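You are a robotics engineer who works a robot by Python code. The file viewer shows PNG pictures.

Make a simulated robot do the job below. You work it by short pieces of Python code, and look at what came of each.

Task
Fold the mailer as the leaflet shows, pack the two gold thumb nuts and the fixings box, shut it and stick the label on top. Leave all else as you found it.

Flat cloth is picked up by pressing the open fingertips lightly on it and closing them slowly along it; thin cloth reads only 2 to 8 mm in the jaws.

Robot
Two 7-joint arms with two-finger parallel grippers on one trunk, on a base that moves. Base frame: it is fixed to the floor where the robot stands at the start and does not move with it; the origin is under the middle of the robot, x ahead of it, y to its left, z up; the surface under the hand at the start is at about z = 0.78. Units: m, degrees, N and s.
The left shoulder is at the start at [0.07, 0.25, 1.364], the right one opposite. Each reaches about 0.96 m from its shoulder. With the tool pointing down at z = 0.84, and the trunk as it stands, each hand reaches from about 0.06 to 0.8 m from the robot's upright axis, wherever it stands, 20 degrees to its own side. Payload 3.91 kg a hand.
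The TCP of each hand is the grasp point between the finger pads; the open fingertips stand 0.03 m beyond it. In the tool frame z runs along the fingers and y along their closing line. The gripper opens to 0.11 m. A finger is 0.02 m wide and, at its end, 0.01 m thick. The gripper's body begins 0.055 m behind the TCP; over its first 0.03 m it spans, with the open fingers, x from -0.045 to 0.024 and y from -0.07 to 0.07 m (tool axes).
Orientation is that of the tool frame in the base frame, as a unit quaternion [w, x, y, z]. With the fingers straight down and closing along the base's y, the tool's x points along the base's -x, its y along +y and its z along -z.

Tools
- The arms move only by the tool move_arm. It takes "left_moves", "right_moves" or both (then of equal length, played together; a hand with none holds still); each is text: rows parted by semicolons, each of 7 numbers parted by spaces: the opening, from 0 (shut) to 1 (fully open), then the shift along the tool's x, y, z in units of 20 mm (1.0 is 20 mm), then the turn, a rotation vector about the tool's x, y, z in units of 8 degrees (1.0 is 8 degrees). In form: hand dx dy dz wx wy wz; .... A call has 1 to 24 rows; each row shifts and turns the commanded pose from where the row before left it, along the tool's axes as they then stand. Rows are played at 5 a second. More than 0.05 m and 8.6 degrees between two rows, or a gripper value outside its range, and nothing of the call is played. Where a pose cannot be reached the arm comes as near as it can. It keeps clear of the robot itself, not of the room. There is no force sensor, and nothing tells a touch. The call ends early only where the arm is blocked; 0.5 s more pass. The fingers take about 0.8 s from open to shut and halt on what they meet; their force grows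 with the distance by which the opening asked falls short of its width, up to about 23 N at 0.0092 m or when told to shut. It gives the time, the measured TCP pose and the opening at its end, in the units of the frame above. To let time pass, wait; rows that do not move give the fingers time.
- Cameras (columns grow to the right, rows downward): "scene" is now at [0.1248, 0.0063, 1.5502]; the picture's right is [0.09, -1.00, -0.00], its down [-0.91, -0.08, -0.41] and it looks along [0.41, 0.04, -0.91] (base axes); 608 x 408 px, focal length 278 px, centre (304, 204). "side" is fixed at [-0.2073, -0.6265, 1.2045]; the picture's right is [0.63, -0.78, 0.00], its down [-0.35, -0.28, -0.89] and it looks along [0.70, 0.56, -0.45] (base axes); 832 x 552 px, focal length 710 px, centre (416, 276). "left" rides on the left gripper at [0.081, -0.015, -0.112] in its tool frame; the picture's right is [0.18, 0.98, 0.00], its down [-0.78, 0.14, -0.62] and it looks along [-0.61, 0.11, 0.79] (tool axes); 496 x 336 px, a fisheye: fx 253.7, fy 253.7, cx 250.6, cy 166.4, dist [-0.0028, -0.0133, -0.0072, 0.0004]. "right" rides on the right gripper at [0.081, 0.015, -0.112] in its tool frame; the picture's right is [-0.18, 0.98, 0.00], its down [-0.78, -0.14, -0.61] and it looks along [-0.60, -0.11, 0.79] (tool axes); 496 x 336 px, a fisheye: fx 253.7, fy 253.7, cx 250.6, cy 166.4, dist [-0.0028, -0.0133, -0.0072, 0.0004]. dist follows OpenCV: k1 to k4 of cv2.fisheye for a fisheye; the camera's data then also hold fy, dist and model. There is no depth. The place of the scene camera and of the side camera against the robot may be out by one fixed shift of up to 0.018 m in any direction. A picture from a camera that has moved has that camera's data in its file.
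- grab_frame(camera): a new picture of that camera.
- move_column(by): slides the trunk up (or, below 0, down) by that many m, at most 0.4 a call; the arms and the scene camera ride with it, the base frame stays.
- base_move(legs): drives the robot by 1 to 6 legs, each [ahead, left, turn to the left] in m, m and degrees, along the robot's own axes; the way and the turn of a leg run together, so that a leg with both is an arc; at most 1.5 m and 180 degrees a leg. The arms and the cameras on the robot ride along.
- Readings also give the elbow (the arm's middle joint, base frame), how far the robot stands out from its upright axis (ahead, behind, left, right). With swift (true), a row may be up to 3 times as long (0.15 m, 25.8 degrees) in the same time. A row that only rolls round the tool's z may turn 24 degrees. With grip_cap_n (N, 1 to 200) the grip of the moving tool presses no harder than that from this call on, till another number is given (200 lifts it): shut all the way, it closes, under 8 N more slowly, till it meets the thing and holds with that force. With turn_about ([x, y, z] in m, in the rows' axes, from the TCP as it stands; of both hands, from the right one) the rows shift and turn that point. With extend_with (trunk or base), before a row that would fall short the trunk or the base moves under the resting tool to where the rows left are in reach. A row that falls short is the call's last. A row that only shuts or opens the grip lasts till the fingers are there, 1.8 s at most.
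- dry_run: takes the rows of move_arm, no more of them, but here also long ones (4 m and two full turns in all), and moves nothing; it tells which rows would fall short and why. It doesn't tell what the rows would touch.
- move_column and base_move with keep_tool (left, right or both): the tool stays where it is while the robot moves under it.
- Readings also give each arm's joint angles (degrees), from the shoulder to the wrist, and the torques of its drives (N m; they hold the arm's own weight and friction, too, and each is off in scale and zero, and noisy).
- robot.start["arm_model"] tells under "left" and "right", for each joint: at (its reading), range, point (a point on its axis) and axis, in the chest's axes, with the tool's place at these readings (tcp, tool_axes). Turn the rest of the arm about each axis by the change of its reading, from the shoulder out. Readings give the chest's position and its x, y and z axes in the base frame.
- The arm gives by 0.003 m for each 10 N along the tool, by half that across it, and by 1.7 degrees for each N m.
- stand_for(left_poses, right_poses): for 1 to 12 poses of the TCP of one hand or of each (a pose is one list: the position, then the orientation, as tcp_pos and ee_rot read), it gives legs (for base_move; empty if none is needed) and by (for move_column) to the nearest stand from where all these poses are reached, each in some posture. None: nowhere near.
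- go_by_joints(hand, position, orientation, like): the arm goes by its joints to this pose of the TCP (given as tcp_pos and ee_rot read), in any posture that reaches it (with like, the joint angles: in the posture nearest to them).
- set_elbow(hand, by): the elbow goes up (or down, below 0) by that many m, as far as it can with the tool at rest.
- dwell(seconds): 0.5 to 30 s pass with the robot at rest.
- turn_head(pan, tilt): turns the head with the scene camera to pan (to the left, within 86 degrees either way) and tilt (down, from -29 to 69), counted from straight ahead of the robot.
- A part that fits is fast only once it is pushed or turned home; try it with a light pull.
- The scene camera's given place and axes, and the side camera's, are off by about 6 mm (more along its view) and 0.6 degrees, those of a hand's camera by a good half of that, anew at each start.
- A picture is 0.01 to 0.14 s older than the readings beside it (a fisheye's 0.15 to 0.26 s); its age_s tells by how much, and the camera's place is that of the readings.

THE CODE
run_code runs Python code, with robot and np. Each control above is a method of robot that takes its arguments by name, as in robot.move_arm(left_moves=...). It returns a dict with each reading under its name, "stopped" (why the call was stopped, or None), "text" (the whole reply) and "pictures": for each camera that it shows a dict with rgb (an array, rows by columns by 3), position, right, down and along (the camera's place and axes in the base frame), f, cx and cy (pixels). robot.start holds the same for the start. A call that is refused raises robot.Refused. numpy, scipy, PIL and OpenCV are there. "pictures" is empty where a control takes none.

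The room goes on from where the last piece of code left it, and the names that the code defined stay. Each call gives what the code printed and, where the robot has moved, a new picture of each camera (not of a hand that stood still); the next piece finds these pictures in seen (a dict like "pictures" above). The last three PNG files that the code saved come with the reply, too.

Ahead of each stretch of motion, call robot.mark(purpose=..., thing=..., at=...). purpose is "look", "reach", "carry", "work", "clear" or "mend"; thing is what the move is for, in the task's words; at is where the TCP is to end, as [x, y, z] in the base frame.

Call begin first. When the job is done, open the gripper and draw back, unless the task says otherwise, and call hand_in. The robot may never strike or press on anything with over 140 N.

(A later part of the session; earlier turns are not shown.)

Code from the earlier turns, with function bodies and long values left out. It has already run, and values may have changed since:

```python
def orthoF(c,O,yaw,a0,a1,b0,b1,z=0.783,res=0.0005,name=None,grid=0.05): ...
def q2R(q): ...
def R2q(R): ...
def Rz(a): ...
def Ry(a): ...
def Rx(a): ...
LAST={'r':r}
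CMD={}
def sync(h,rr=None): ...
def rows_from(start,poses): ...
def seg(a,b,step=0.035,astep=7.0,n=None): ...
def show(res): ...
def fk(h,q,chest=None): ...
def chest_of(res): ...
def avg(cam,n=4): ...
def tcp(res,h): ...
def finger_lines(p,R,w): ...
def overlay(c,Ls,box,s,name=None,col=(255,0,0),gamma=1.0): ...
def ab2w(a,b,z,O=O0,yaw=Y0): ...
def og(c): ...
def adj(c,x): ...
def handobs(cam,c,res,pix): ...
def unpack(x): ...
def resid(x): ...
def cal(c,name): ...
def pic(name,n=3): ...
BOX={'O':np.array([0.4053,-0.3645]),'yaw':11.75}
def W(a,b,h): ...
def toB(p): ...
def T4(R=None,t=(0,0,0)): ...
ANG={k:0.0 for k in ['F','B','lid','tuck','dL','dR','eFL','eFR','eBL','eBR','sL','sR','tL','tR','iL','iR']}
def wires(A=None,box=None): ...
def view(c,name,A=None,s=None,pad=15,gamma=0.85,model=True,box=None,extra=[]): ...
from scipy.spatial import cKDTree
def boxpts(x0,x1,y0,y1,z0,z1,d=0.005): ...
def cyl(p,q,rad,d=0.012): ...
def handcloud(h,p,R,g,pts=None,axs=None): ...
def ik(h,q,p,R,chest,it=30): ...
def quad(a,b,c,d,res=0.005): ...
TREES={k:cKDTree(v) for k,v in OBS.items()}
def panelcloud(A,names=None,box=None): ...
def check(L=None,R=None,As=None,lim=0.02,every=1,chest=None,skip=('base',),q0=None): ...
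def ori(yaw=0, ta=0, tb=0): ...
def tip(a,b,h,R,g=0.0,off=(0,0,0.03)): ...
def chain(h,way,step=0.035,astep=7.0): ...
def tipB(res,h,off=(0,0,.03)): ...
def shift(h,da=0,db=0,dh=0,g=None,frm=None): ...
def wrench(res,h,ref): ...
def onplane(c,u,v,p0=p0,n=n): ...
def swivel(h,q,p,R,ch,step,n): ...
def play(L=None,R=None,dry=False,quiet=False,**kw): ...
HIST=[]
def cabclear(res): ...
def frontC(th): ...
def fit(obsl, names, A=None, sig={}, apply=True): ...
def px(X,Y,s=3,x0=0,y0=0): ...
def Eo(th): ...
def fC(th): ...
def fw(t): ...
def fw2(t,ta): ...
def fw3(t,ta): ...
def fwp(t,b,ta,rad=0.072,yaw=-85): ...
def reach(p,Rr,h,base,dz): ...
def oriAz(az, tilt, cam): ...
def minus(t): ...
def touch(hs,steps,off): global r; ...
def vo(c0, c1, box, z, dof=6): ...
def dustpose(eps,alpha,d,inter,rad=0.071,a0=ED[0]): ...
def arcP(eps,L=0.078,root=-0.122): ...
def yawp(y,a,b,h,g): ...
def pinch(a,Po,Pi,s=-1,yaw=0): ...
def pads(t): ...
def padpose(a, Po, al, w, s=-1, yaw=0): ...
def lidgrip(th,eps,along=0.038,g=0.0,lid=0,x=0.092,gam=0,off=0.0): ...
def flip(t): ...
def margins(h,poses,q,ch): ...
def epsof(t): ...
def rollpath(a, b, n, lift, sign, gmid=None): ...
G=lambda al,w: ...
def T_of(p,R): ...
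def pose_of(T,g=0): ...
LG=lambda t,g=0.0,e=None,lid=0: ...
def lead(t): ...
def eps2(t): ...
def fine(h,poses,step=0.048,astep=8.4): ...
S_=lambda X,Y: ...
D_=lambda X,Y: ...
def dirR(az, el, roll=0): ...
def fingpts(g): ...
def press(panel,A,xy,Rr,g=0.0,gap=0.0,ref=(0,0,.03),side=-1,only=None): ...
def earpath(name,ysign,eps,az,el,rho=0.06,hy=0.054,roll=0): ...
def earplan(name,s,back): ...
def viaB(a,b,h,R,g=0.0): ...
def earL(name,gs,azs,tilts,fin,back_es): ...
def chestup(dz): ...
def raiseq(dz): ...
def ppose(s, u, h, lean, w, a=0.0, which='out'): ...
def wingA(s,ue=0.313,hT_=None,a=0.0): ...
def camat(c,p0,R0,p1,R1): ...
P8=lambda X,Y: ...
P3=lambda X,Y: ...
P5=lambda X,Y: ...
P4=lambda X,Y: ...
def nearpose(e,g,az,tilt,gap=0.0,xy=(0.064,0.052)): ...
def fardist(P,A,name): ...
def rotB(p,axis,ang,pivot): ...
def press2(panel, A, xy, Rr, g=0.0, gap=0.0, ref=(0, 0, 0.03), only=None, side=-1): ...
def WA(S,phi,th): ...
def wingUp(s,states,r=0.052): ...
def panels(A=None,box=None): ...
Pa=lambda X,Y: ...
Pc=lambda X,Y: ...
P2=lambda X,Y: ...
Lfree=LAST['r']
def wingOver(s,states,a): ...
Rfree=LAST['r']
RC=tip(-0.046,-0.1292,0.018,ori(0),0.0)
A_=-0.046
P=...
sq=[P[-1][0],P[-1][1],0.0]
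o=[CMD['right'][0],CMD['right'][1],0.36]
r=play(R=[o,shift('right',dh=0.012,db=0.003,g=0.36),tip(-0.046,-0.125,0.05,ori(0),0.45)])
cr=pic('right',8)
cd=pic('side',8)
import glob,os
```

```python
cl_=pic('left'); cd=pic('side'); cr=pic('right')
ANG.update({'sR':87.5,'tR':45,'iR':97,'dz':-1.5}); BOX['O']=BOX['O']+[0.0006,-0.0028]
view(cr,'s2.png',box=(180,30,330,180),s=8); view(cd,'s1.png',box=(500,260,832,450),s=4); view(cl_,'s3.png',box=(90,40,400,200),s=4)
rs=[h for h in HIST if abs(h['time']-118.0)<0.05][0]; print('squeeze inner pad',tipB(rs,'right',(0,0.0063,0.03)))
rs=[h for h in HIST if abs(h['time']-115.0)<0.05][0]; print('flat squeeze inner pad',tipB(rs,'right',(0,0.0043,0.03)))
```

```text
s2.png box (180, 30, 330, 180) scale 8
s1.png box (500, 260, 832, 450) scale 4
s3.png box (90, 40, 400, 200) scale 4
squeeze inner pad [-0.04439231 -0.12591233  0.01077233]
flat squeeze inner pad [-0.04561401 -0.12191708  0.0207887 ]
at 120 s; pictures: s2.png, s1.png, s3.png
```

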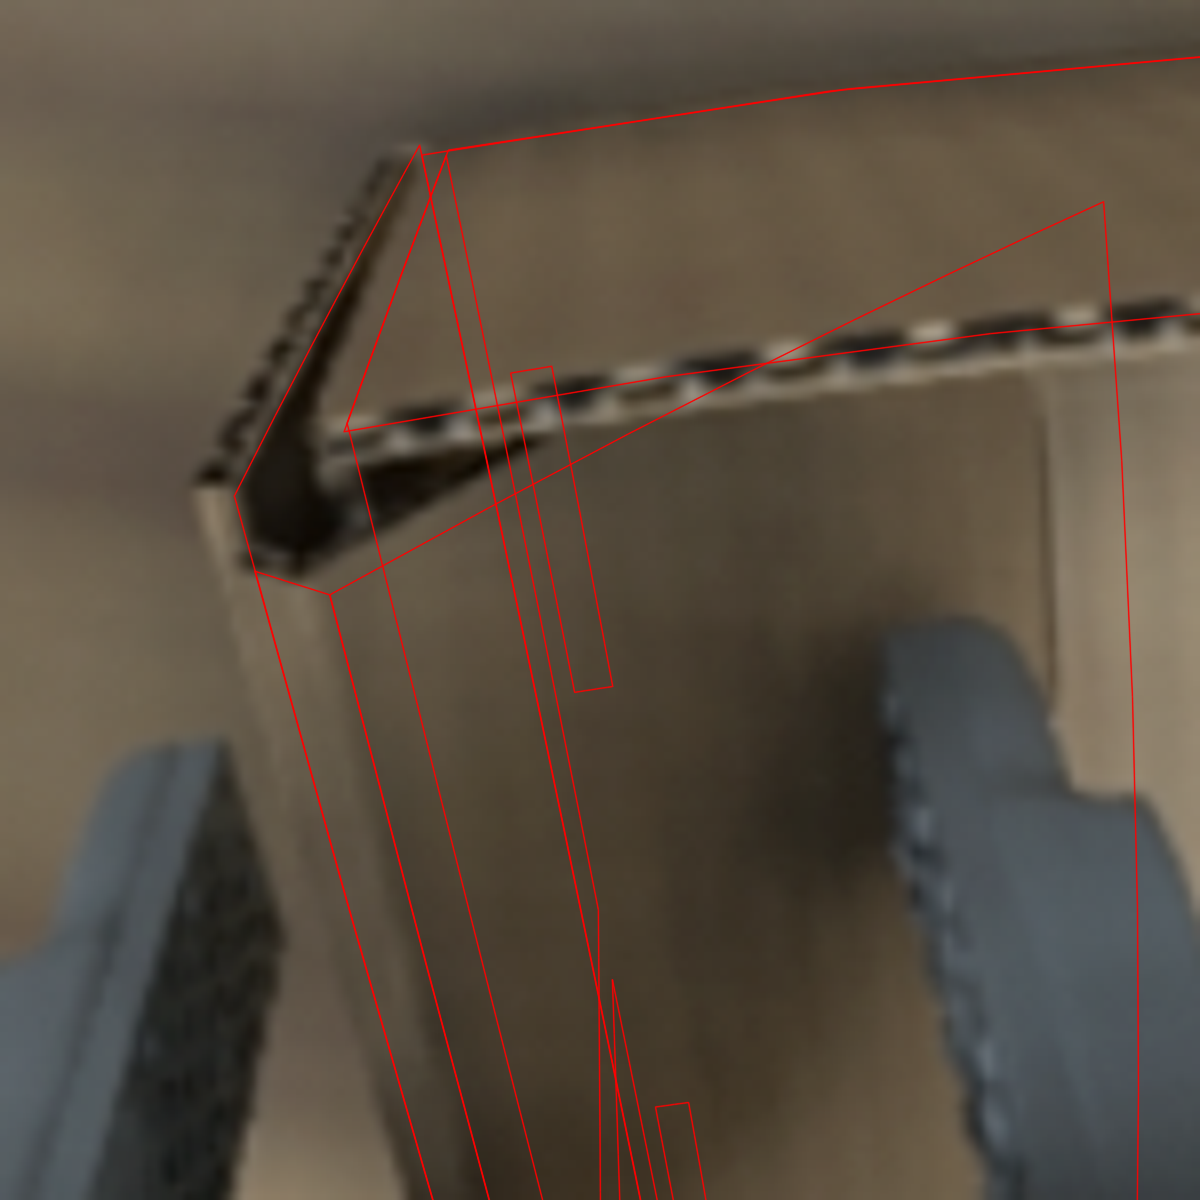

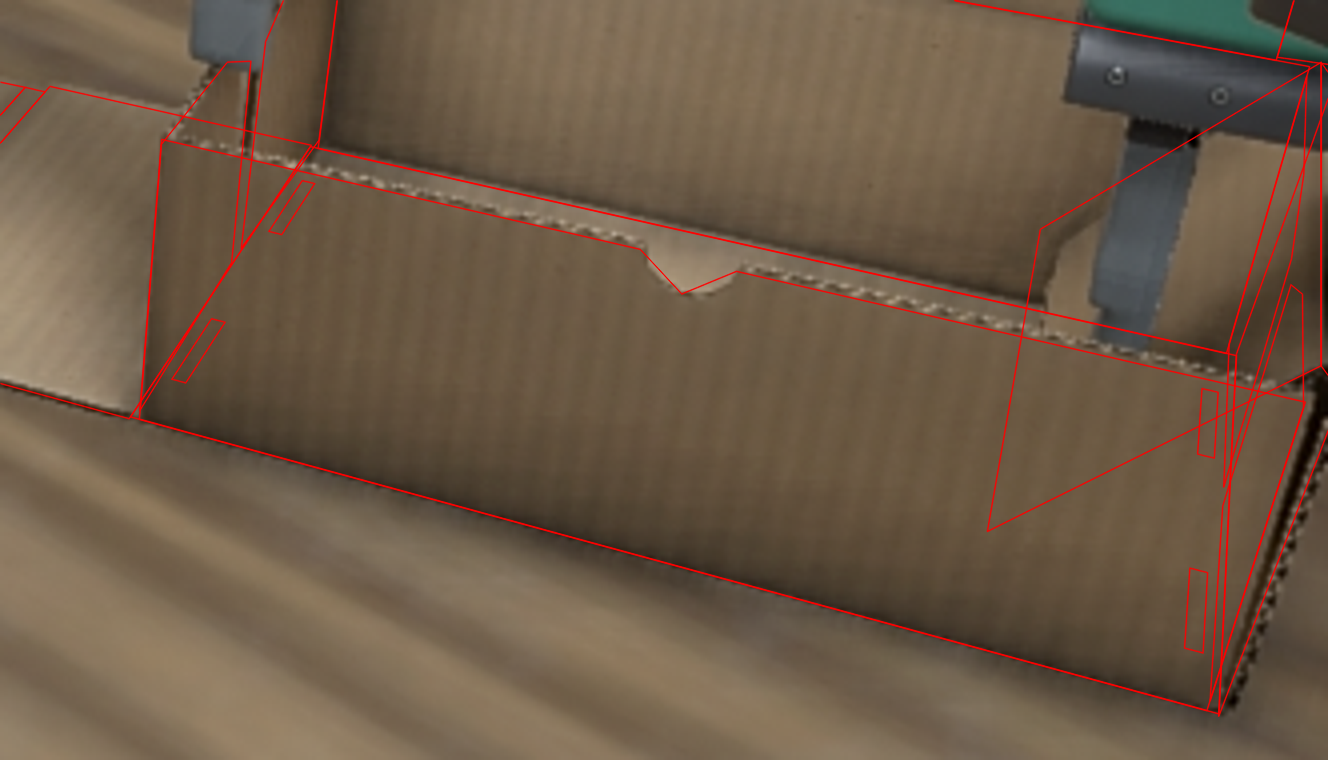

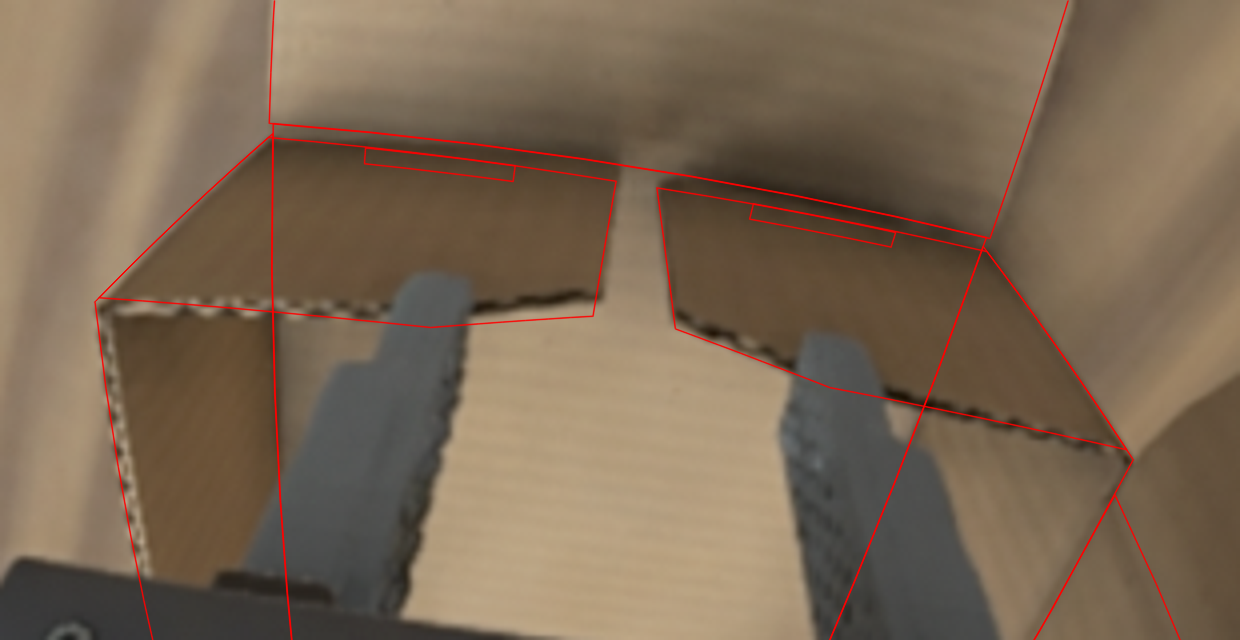

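```python
P=[ppose(-1,u,h,ln,w,A_,'in') for u,h,ln,w in [(0.099,0.036,-1,0.043),(0.108,0.023,-3,0.035),(0.116,0.014,-4,0.028),(0.1205,0.007,-4,0.023),(0.121,0.0,-4,0.023),(0.121,-0.006,-4,0.023)]]
sq=[P[-1][0],P[-1][1],0.011/0.11]
robot.mark(purpose='mend',thing='mailer: press right side wall home from above',at=P[-1][0].tolist())
r=play(R=P+[P[-1],sq]); print(wrench(r,'left',Lfree),wrench(r,'right',Rfree), tipB(r,'right',(0,r['right_grip_width']/2,0.03)))
cr=pic('right'); view(cr,'s2.png',A={'dz':-1.5},box=(170,40,330,200),s=7,model=False); cd=pic('side'); view(cd,'s1.png',box=(740,290,832,400),s=9,model=False);
```

```text
t 121.4 chest z 1.424
left [ 0.4529 -0.2908  0.8945] err mm [-1.4  1.8  3.4] deg [-0.1 -0.2 -0.1] w 0.0509 q [44.2, 5.2, -88.9, 85.6, 44.4, -83.6, 18.7] elb [0.4863, 0.0718, 1.1393] tq [14.59, -3.24, 4.38, 3.85, 0.06, -0.02, 0.09]
right [ 0.4619 -0.5594  0.8142] err mm [ 0.3 -2.1  5.9] deg [-0.1 -0.1 -0.2] w 0.0143 q [31.1, 47.3, -69.0, 84.5, 48.1, -63.7, 14.8] elb [0.152, -0.663, 1.1846] tq [11.23, 8.18, 7.85, -1.33, -0.47, 0.94, -0.17]
[-0.3 -0.  -7.6] [  7.6  -4.5 -24.7] [-0.04605809 -0.12756098  0.00016097]
s2.png box (170, 40, 330, 200) scale 7
s1.png box (740, 290, 832, 400) scale 9
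at 122 s; pictures: scene, right, side, s2.png, s1.png
```

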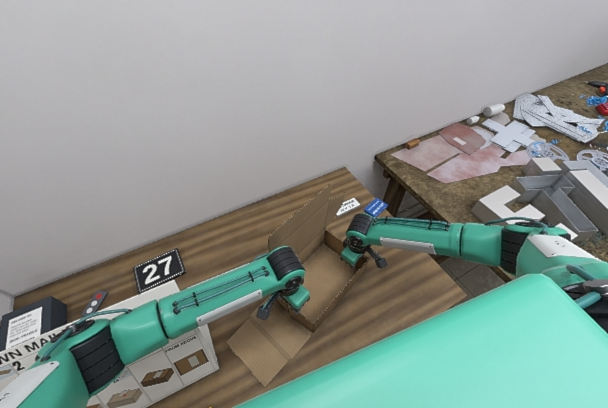

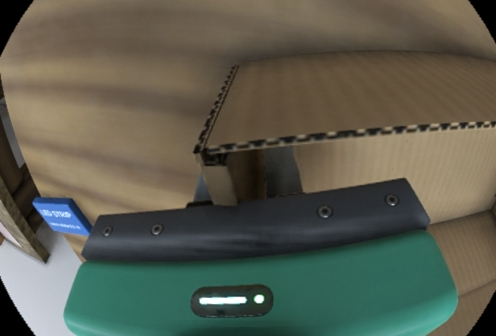

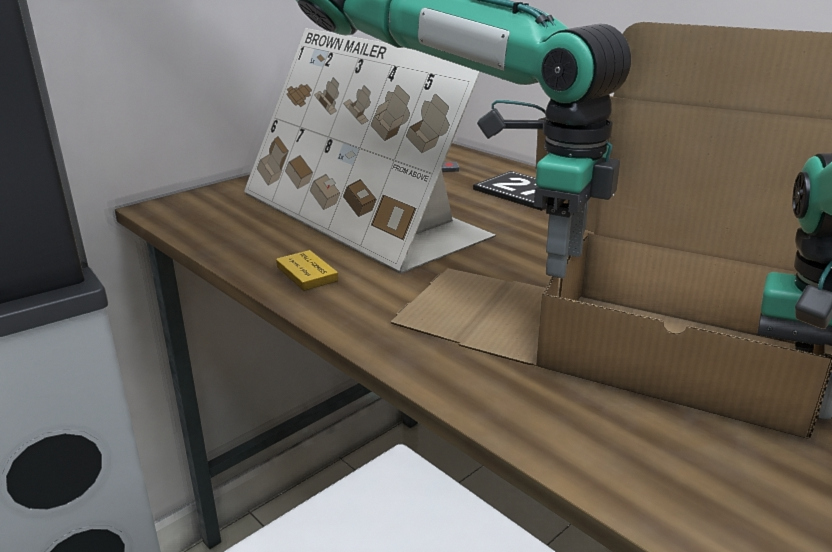

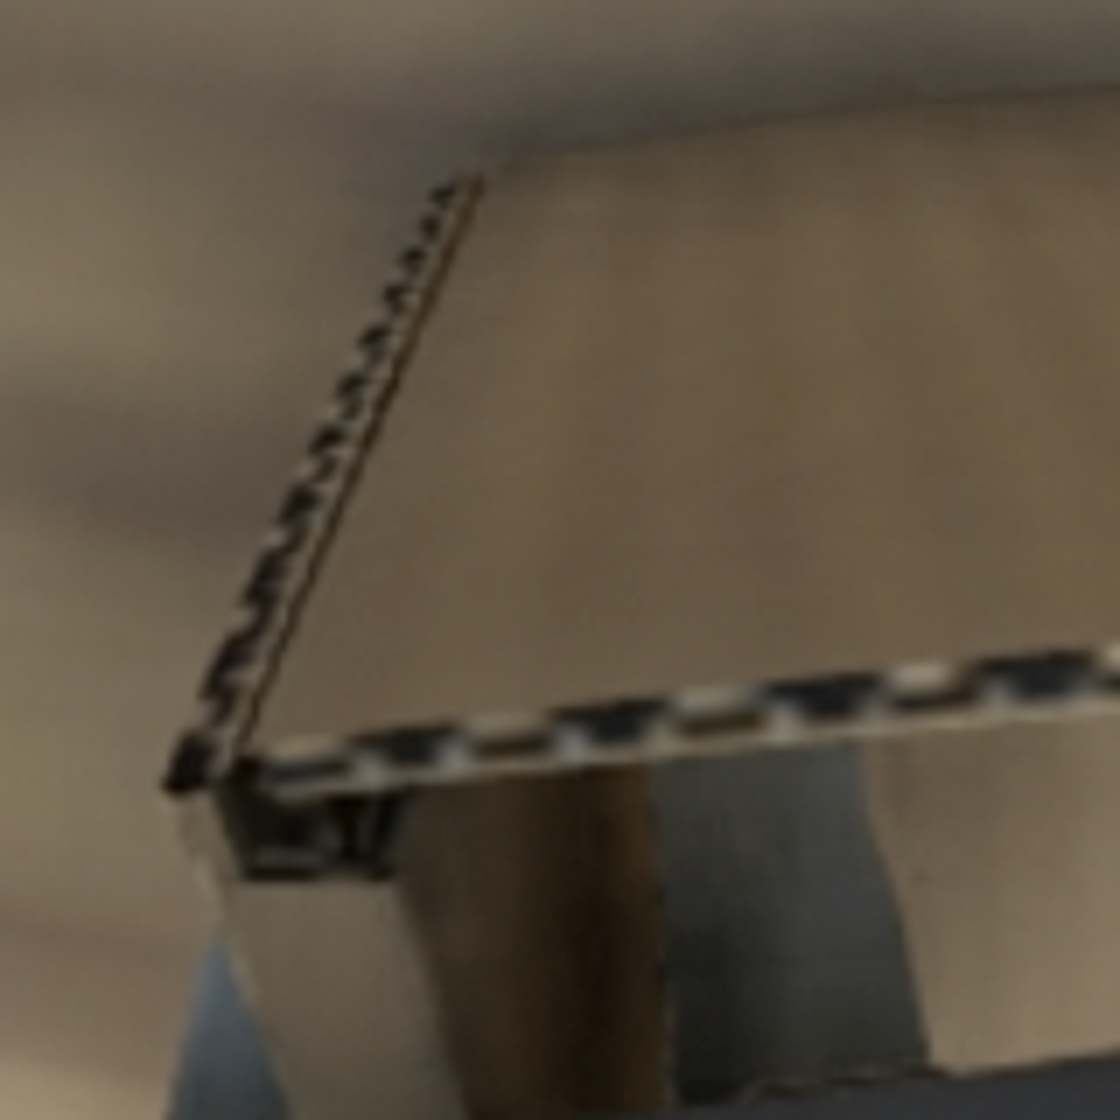

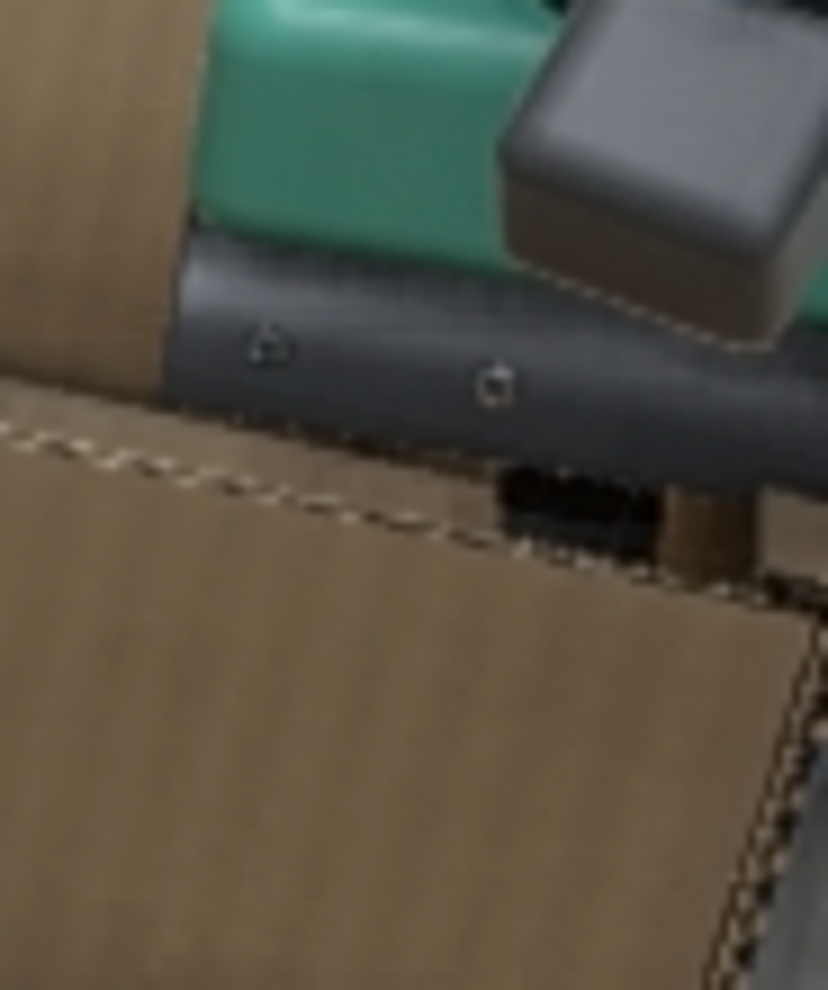

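```python
robot.mark(purpose='clear',thing='mailer: let go of right side wall',at=(RC[0]+[0,0,0.03]).tolist())
o=[CMD['right'][0],CMD['right'][1],0.32]
r=play(R=[o,shift('right',dh=0.010,g=0.32),shift('right',dh=0.025,db=0.003,g=0.32),tip(-0.046,-0.125,0.05,ori(0),0.42)])
cr=pic('right'); view(cr,'s2.png',A={'dz':-1.5},box=(170,30,330,190),s=7,model=False);
```

```text
t 123.3 chest z 1.4249
left [ 0.4529 -0.2912  0.895 ] err mm [-1.4  1.4  3.9] deg [-0.2 -0.  -0.1] w 0.0516 q [44.2, 5.3, -88.9, 85.9, 44.3, -83.7, 18.8] elb [0.4843, 0.0764, 1.1394] tq [14.24, -2.21, 4.77, 3.3, -0.19, -0.1, 0.01]
right [ 0.4591 -0.5542  0.8635] err mm [-1.4 -2.2 -0.1] deg [-0.1 -0.1  0. ] w 0.0461 q [32.8, 51.7, -67.8, 92.0, 54.2, -67.1, 14.3] elb [0.1448, -0.6835, 1.2075] tq [15.73, 10.73, 11.69, 3.54, 0.56, -0.23, -0.2]
s2.png box (170, 30, 330, 190) scale 7
at 123 s; pictures: scene, right, side, s2.png
```

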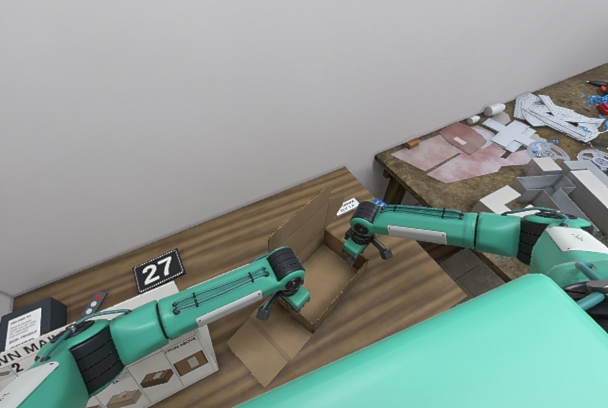

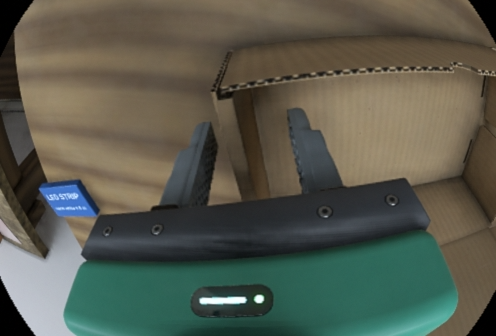

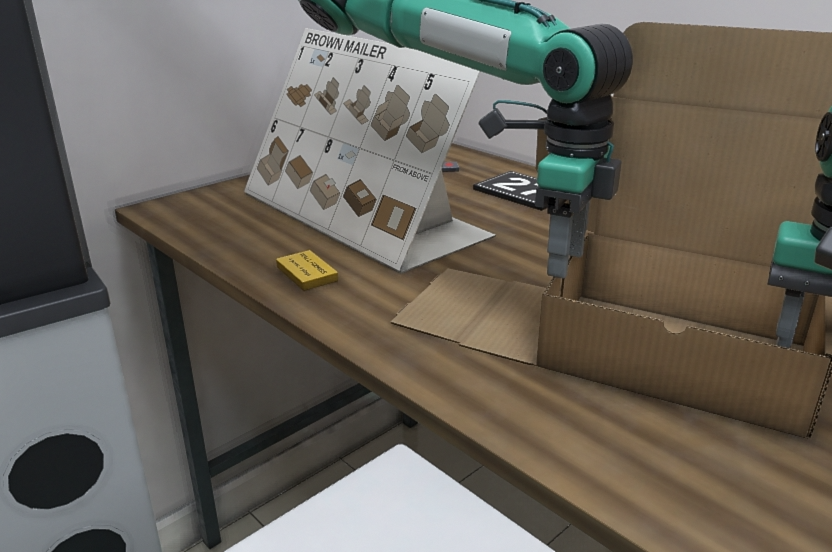

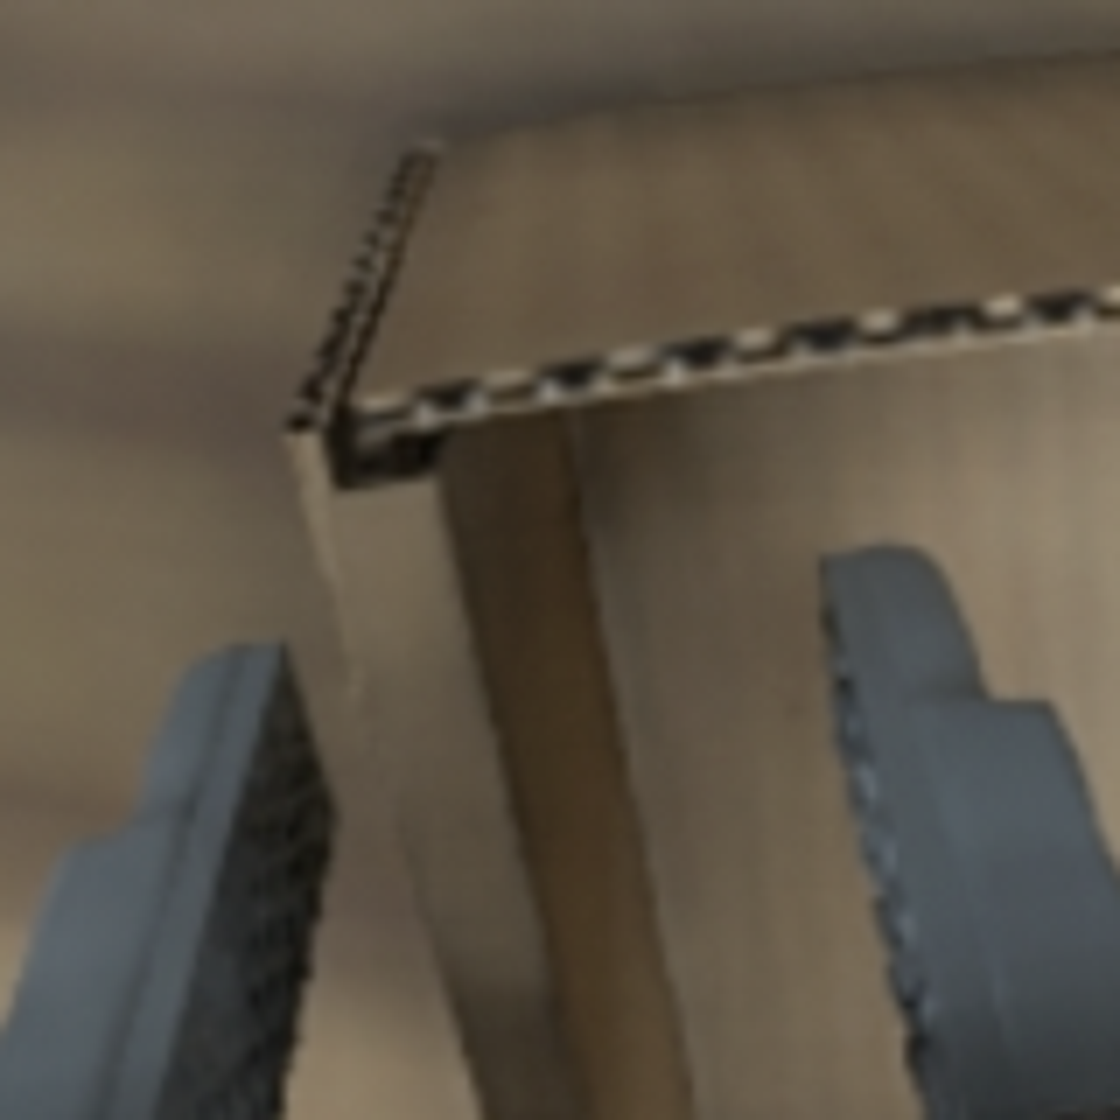

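```python
ANG.update({'sR':90,'tR':90,'iR':90,'dz':0,'F':85,'B':85,'lid':6}); BOX['O']=BOX['O']+[0.0003,-0.0013]
RW=ori(90)
GW=tip(-0.0865,-0.06,0.045,RW,0.4); GWc=[GW[0],GW[1],0.0]
R1=chain('right',[tip(-0.046,-0.122,0.085,ori(12),0.42),tip(-0.052,-0.112,0.11,ori(34),0.42),tip(-0.07,-0.085,0.112,ori(68),0.42),tip(-0.09,-0.064,0.10,RW,0.42),tip(-0.09,-0.06,0.065,RW,0.42),[GW[0],GW[1],0.42]],step=0.04,astep=12)
aL=-0.04
def wingUpSide(s,states,a,rs=0.078):
    S='L' if s>0 else 'R'; P=[];A=[]
    for phi,th,ln in states:
        An=WA(S,phi,th); Rr=ori(0,tb=-s*ln)
        if phi+th+ln<104: P.append(press2('i'+S,An,(rs,-s*a),Rr,0.0,ref=(0,-s*0.016,0.006)))
        else: P.append(press2('i'+S,An,(rs-0.025,-s*a),Rr,0.0,ref=(0,-s*0.009,0.029)))
        A.append(An)
    return P,A
PU,AU=wingUpSide(1,[(15,7,40),(23,14,40),(33,20,39),(44,25,36),(55,29,30),(66,33,23),(76,38,16),(84,45,8),(88,56,0)],aL)
RU=ori(0,tb=-40)
L0=tip(aL,0.335,0.0125,RU,0); IN=[tip(aL,0.318,0.0125,RU,0),tip(aL,0.305,0.015,RU,0)]
print([toB(p[0]+p[1].apply([0,-0.01,.03])).round(3).tolist() for p in [L0]+IN+PU])
L1=chain('left',[shift('left',dh=0.014,g=0.47),tip(-0.012,0.17,0.105,ori(-68,tb=-7),0.3),tip(-0.03,0.27,0.075,ori(-22,tb=-28),0.0),tip(aL,0.325,0.035,RU,0),L0],step=0.045,astep=8.4)
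print(len(L1),len(R1))
YB=boxpts(0.33,0.42,-0.01,0.09,0.78,0.797,0.005); TREES['yellow']=cKDTree(YB)
qq=check(L=L1,R=R1,lim=0.03); print(margins('left',L1,LAST['r']['left_joint angles'],chest_of(LAST['r'])))
qq=check(L=IN+PU,R=[GWc],As=[{'sL':12}]*2+AU,lim=0.03,q0=qq)
play(L=fine('left',L1),R=fine('right',R1),dry=True);
```

```text
[[-0.04, 0.327, 0.019], [-0.04, 0.31, 0.019], [-0.04, 0.297, 0.021], [-0.04, 0.288, 0.026], [-0.04, 0.273, 0.058], [-0.04, 0.249, 0.09], [-0.04, 0.22, 0.113], [-0.04, 0.192, 0.129], [-0.04, 0.162, 0.138], [-0.04, 0.133, 0.139], [-0.04, 0.107, 0.134], [-0.04, 0.09, 0.125]]
14 10
left q [ -2.  41. -63. 107.  17. -30.  89.] elbow [0.269 0.369 1.11 ]
right q [ 38.  54. -83. 101.  51. -63. -61.] elbow [ 0.151 -0.695  1.228]
left fing - eFL 5mm@0; left fing - eBL 5mm@0; left body - lid 21mm@1; left body - dL 21mm@2; right fing - eFR 13mm@0; right fing - sR 9mm@1; right fing - tR 9mm@1; right fing - iR 13mm@1; left body - tuck 28mm@1; right fing - F 15mm@9; left arm - wall 18mm@13; left fing - iL 24mm@13; left body - yellow 19mm@13
(array([ 64.,  28.,  59.,  30., 119.,  30.,  82.]), np.float64(0.0001), array([ -2.,  41., -63., 107.,  17., -30.,  89.]), {'fing': np.float64(0.009), 'body': np.float64(0.035), 'cam': np.float64(0.114), 'arm': np.float64(0.131)})
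left q [  27.   -5.  -66.   87.   23. -101.   95.] elbow [0.374 0.032 1.074]
right q [ 38.  54. -83. 101.  51. -63. -61.] elbow [ 0.151 -0.695  1.228]
left fing - iL 1mm@10; left body - yellow 19mm@0; left arm - wall 30mm@0; right fing - F 0mm@0; HANDS Lbody Rarm 20mm@10
every row is in reach
at 123 s; pictures: scene, side
```

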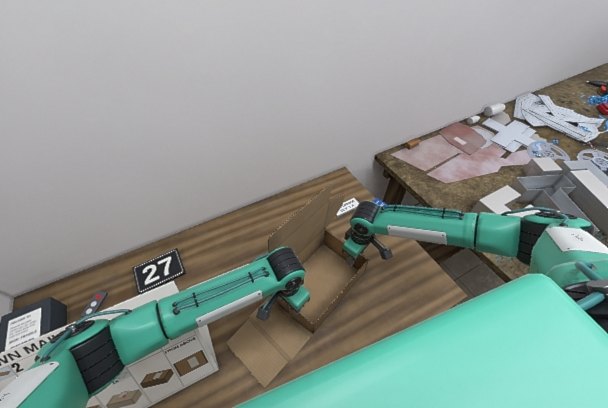

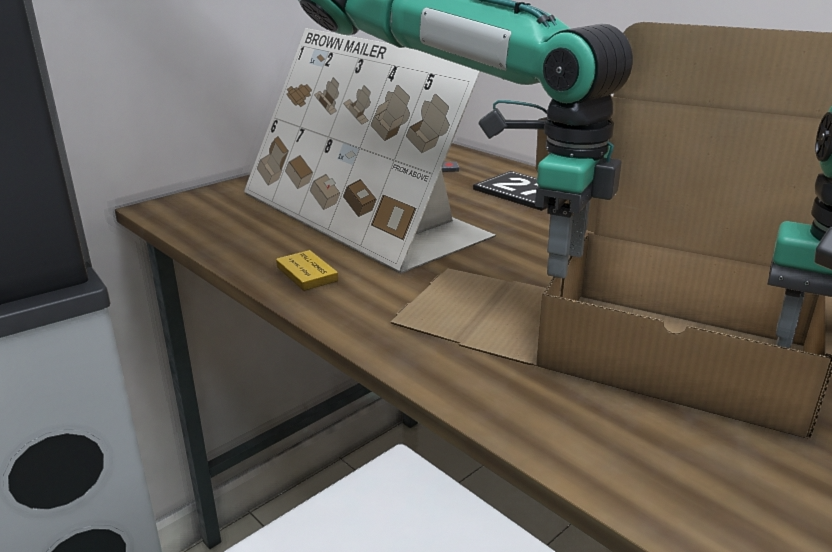

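```python
RU=ori(0,tb=-36)
PU,AU=wingUpSide(1,[(16,7,36),(24,14,36),(33,20,36),(44,25,35),(55,29,30),(66,33,23),(76,38,16),(84,45,8),(88,56,0)],aL)
L0=tip(aL,0.333,0.010,RU,0)
L1=chain('left',[shift('left',dh=0.014,g=0.47),tip(-0.012,0.17,0.105,ori(-68,tb=-7),0.3),tip(-0.03,0.27,0.075,ori(-22,tb=-26),0.0),tip(aL,0.322,0.035,RU,0),L0],step=0.045,astep=8.4)
Rp=fine('right',R1); Rp=Rp+[GWc]*2; print(len(L1),len(Rp))
robot.mark(purpose='reach',thing='mailer: left side wing, right hand grips the front wall',at=L0[0].tolist())
r=play(L=fine('left',L1),R=Rp)
cd=pic('side'); cl_=pic('left'); cr=pic('right'); ANG['F']=89.5
view(cd,'s1.png',A={'dz':-1.5}); view(cl_,'s3.png',A={'dz':-1.5},box=(0,0,496,260),s=3); view(cr,'s2.png',A={'dz':-1.5},box=(0,0,496,260),s=3);
```

```text
14 20
t 128.8 chest z 1.4246
left [ 0.3694 -0.0826  0.8153] err mm [-1.8  3.6 -2.6] deg [-0.2  0.1 -0.4] w 0.0002 q [-1.4, 39.7, -63.3, 107.7, 16.5, -35.1, 89.6] elb [0.2736, 0.3634, 1.1037] tq [4.44, 6.79, 2.64, 7.78, 0.01, 0.5, 0.01]
right [ 0.4082 -0.5017  0.8572] err mm [ 0.1 -3.9 -1.4] deg [ 0.  -0.3  0. ] w 0.0027 q [37.4, 54.6, -82.4, 101.4, 50.4, -62.2, -61.8] elb [0.1487, -0.6951, 1.2302] tq [14.93, 9.74, 10.01, 3.47, 0.29, -0.73, 0.07]
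s1.png box (375, 1, 832, 454) scale 2
s3.png box (0, 0, 496, 260) scale 3
s2.png box (0, 0, 496, 260) scale 3
at 129 s; pictures: scene, right, left, side, s1.png, s3.png, s2.png
```

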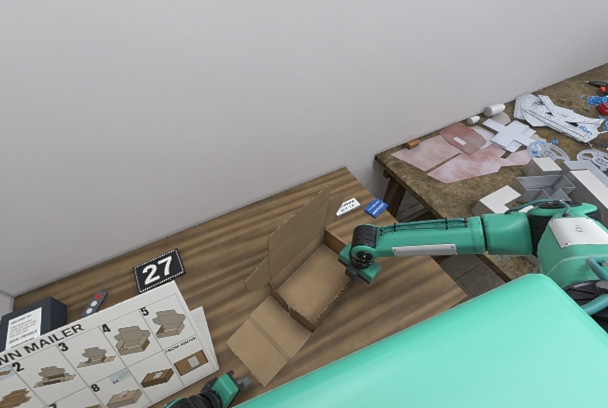

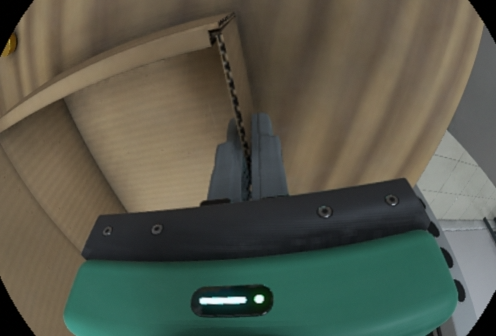

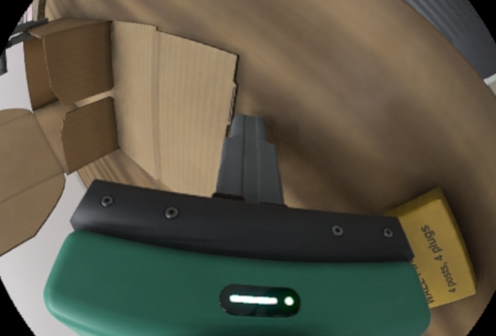

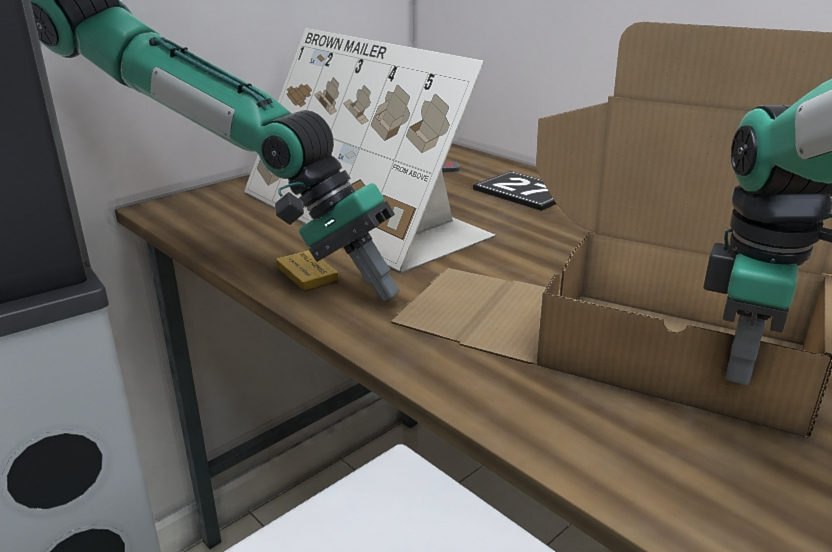

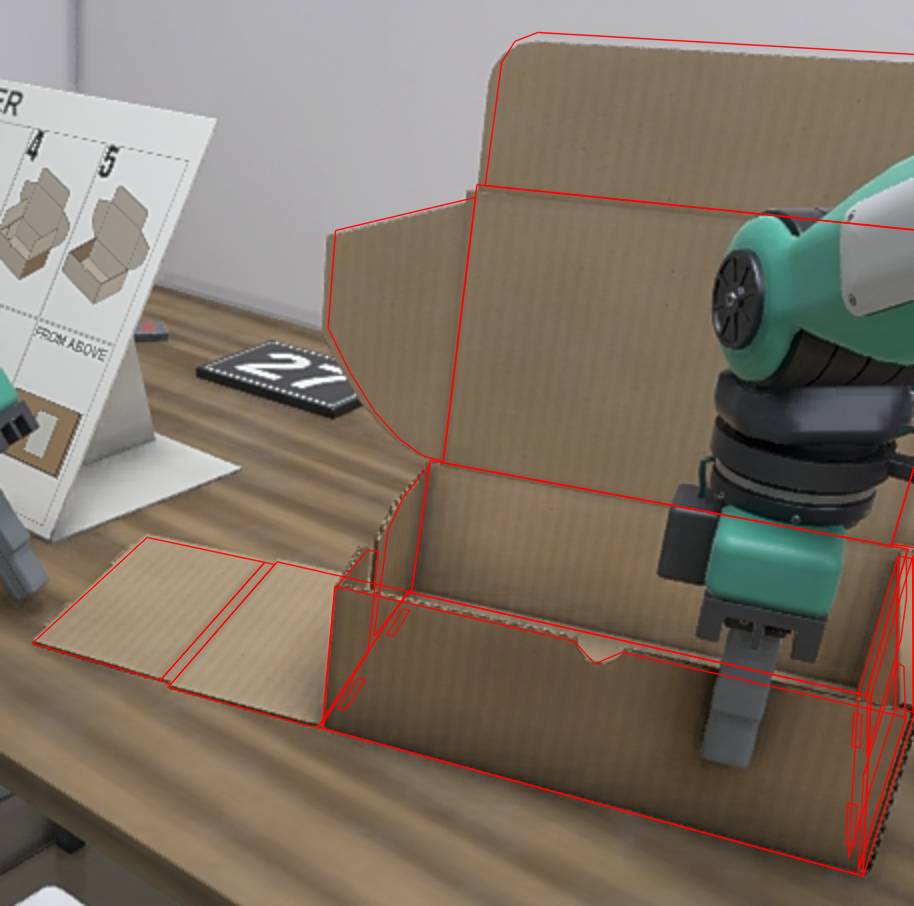

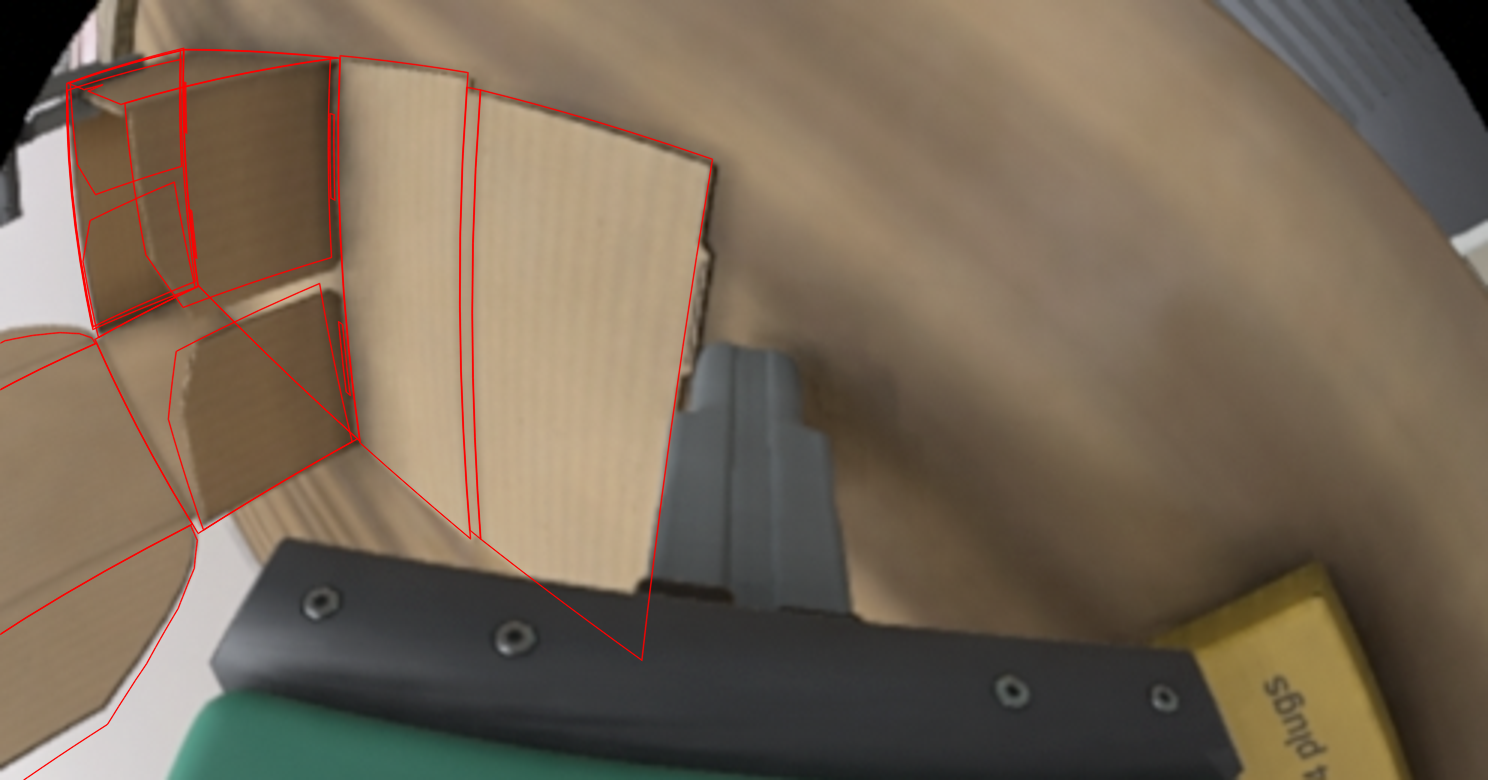

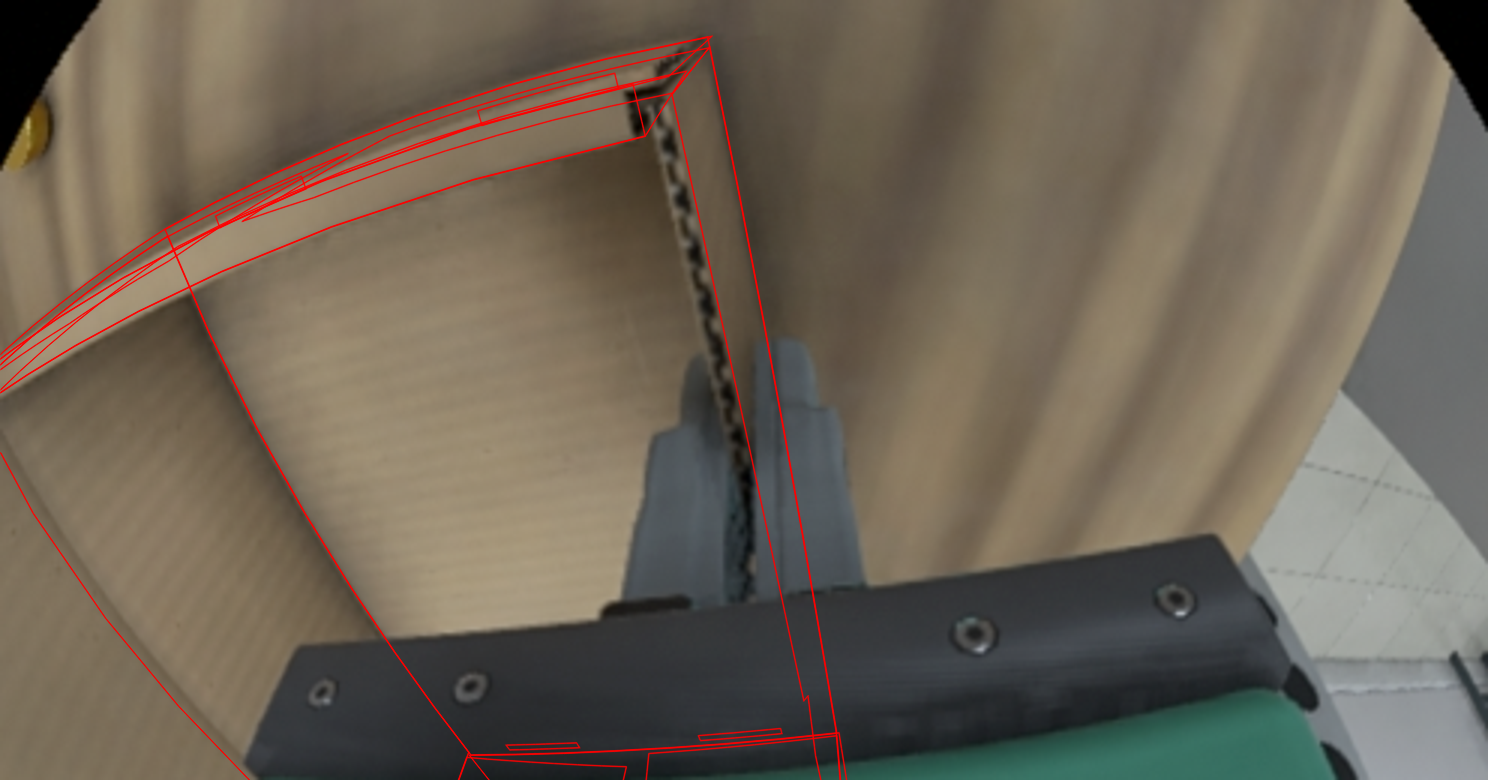

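```python
bias=lambda P,db=0,dh=0,da=0: [shift('left',da=da,db=db,dh=dh,frm=p) for p in P]
IN=[tip(aL,0.318,0.010,RU,0),tip(aL,0.305,0.0135,RU,0)]
tl=lambda t: rotB(GWc,(1,0,0),t,(0,-0.1325,-0.003))
Lp=[L0]*3+bias(IN+PU,db=-0.002); Rp=[tl(t) for t in (2,4,6,6,6,4,2,0)]
print([toB(p[0]+p[1].apply([0,-0.01,.03])).round(3).tolist() for p in Lp[2:]])
robot.mark(purpose='work',thing='mailer: raise left side wall',at=Lp[-1][0].tolist())
Rfree=LAST['r']
r=play(L=fine('left',Lp),R=Rp); print(wrench(r,'right',Rfree))
cd=pic('side'); cl_=pic('left'); ANG.update(AU[-1]); ANG['lid']=9.5
view(cd,'s1.png',A={'dz':-1.5},box=(490,170,700,400),s=5); view(cl_,'s3.png',A={'dz':-1.5},box=(0,0,496,260),s=3);
```

```text
[[-0.04, 0.325, 0.016], [-0.04, 0.308, 0.016], [-0.04, 0.295, 0.019], [-0.04, 0.287, 0.027], [-0.04, 0.271, 0.06], [-0.04, 0.249, 0.089], [-0.04, 0.218, 0.113], [-0.04, 0.19, 0.129], [-0.04, 0.16, 0.138], [-0.04, 0.131, 0.139], [-0.04, 0.105, 0.134], [-0.04, 0.088, 0.125]]
t 132.2 chest z 1.4253
left [ 0.4226 -0.3302  0.937 ] err mm [ 0.7  3.3 -1.4] deg [-0.1  0.2 -0.2] w 0.0002 q [26.6, -4.3, -66.8, 87.3, 23.2, -101.1, 95.8] elb [0.3745, 0.0374, 1.0734] tq [13.39, -9.54, 3.43, 6.83, -0.14, 0.05, 0.0]
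right [ 0.4078 -0.4988  0.8575] err mm [-0.3 -1.  -1.1] deg [ 0.3 -0.1 -0.3] w 0.0027 q [37.1, 54.5, -82.4, 101.7, 50.4, -62.4, -61.2] elb [0.1463, -0.6953, 1.2272] tq [13.91, 10.88, 10.25, 3.73, 0.79, -0.14, -0.31]
[-0.2  1.  -0.2]
s1.png box (490, 170, 700, 400) scale 5
s3.png box (0, 0, 496, 260) scale 3
at 132 s; pictures: scene, left, side, s1.png, s3.png
```

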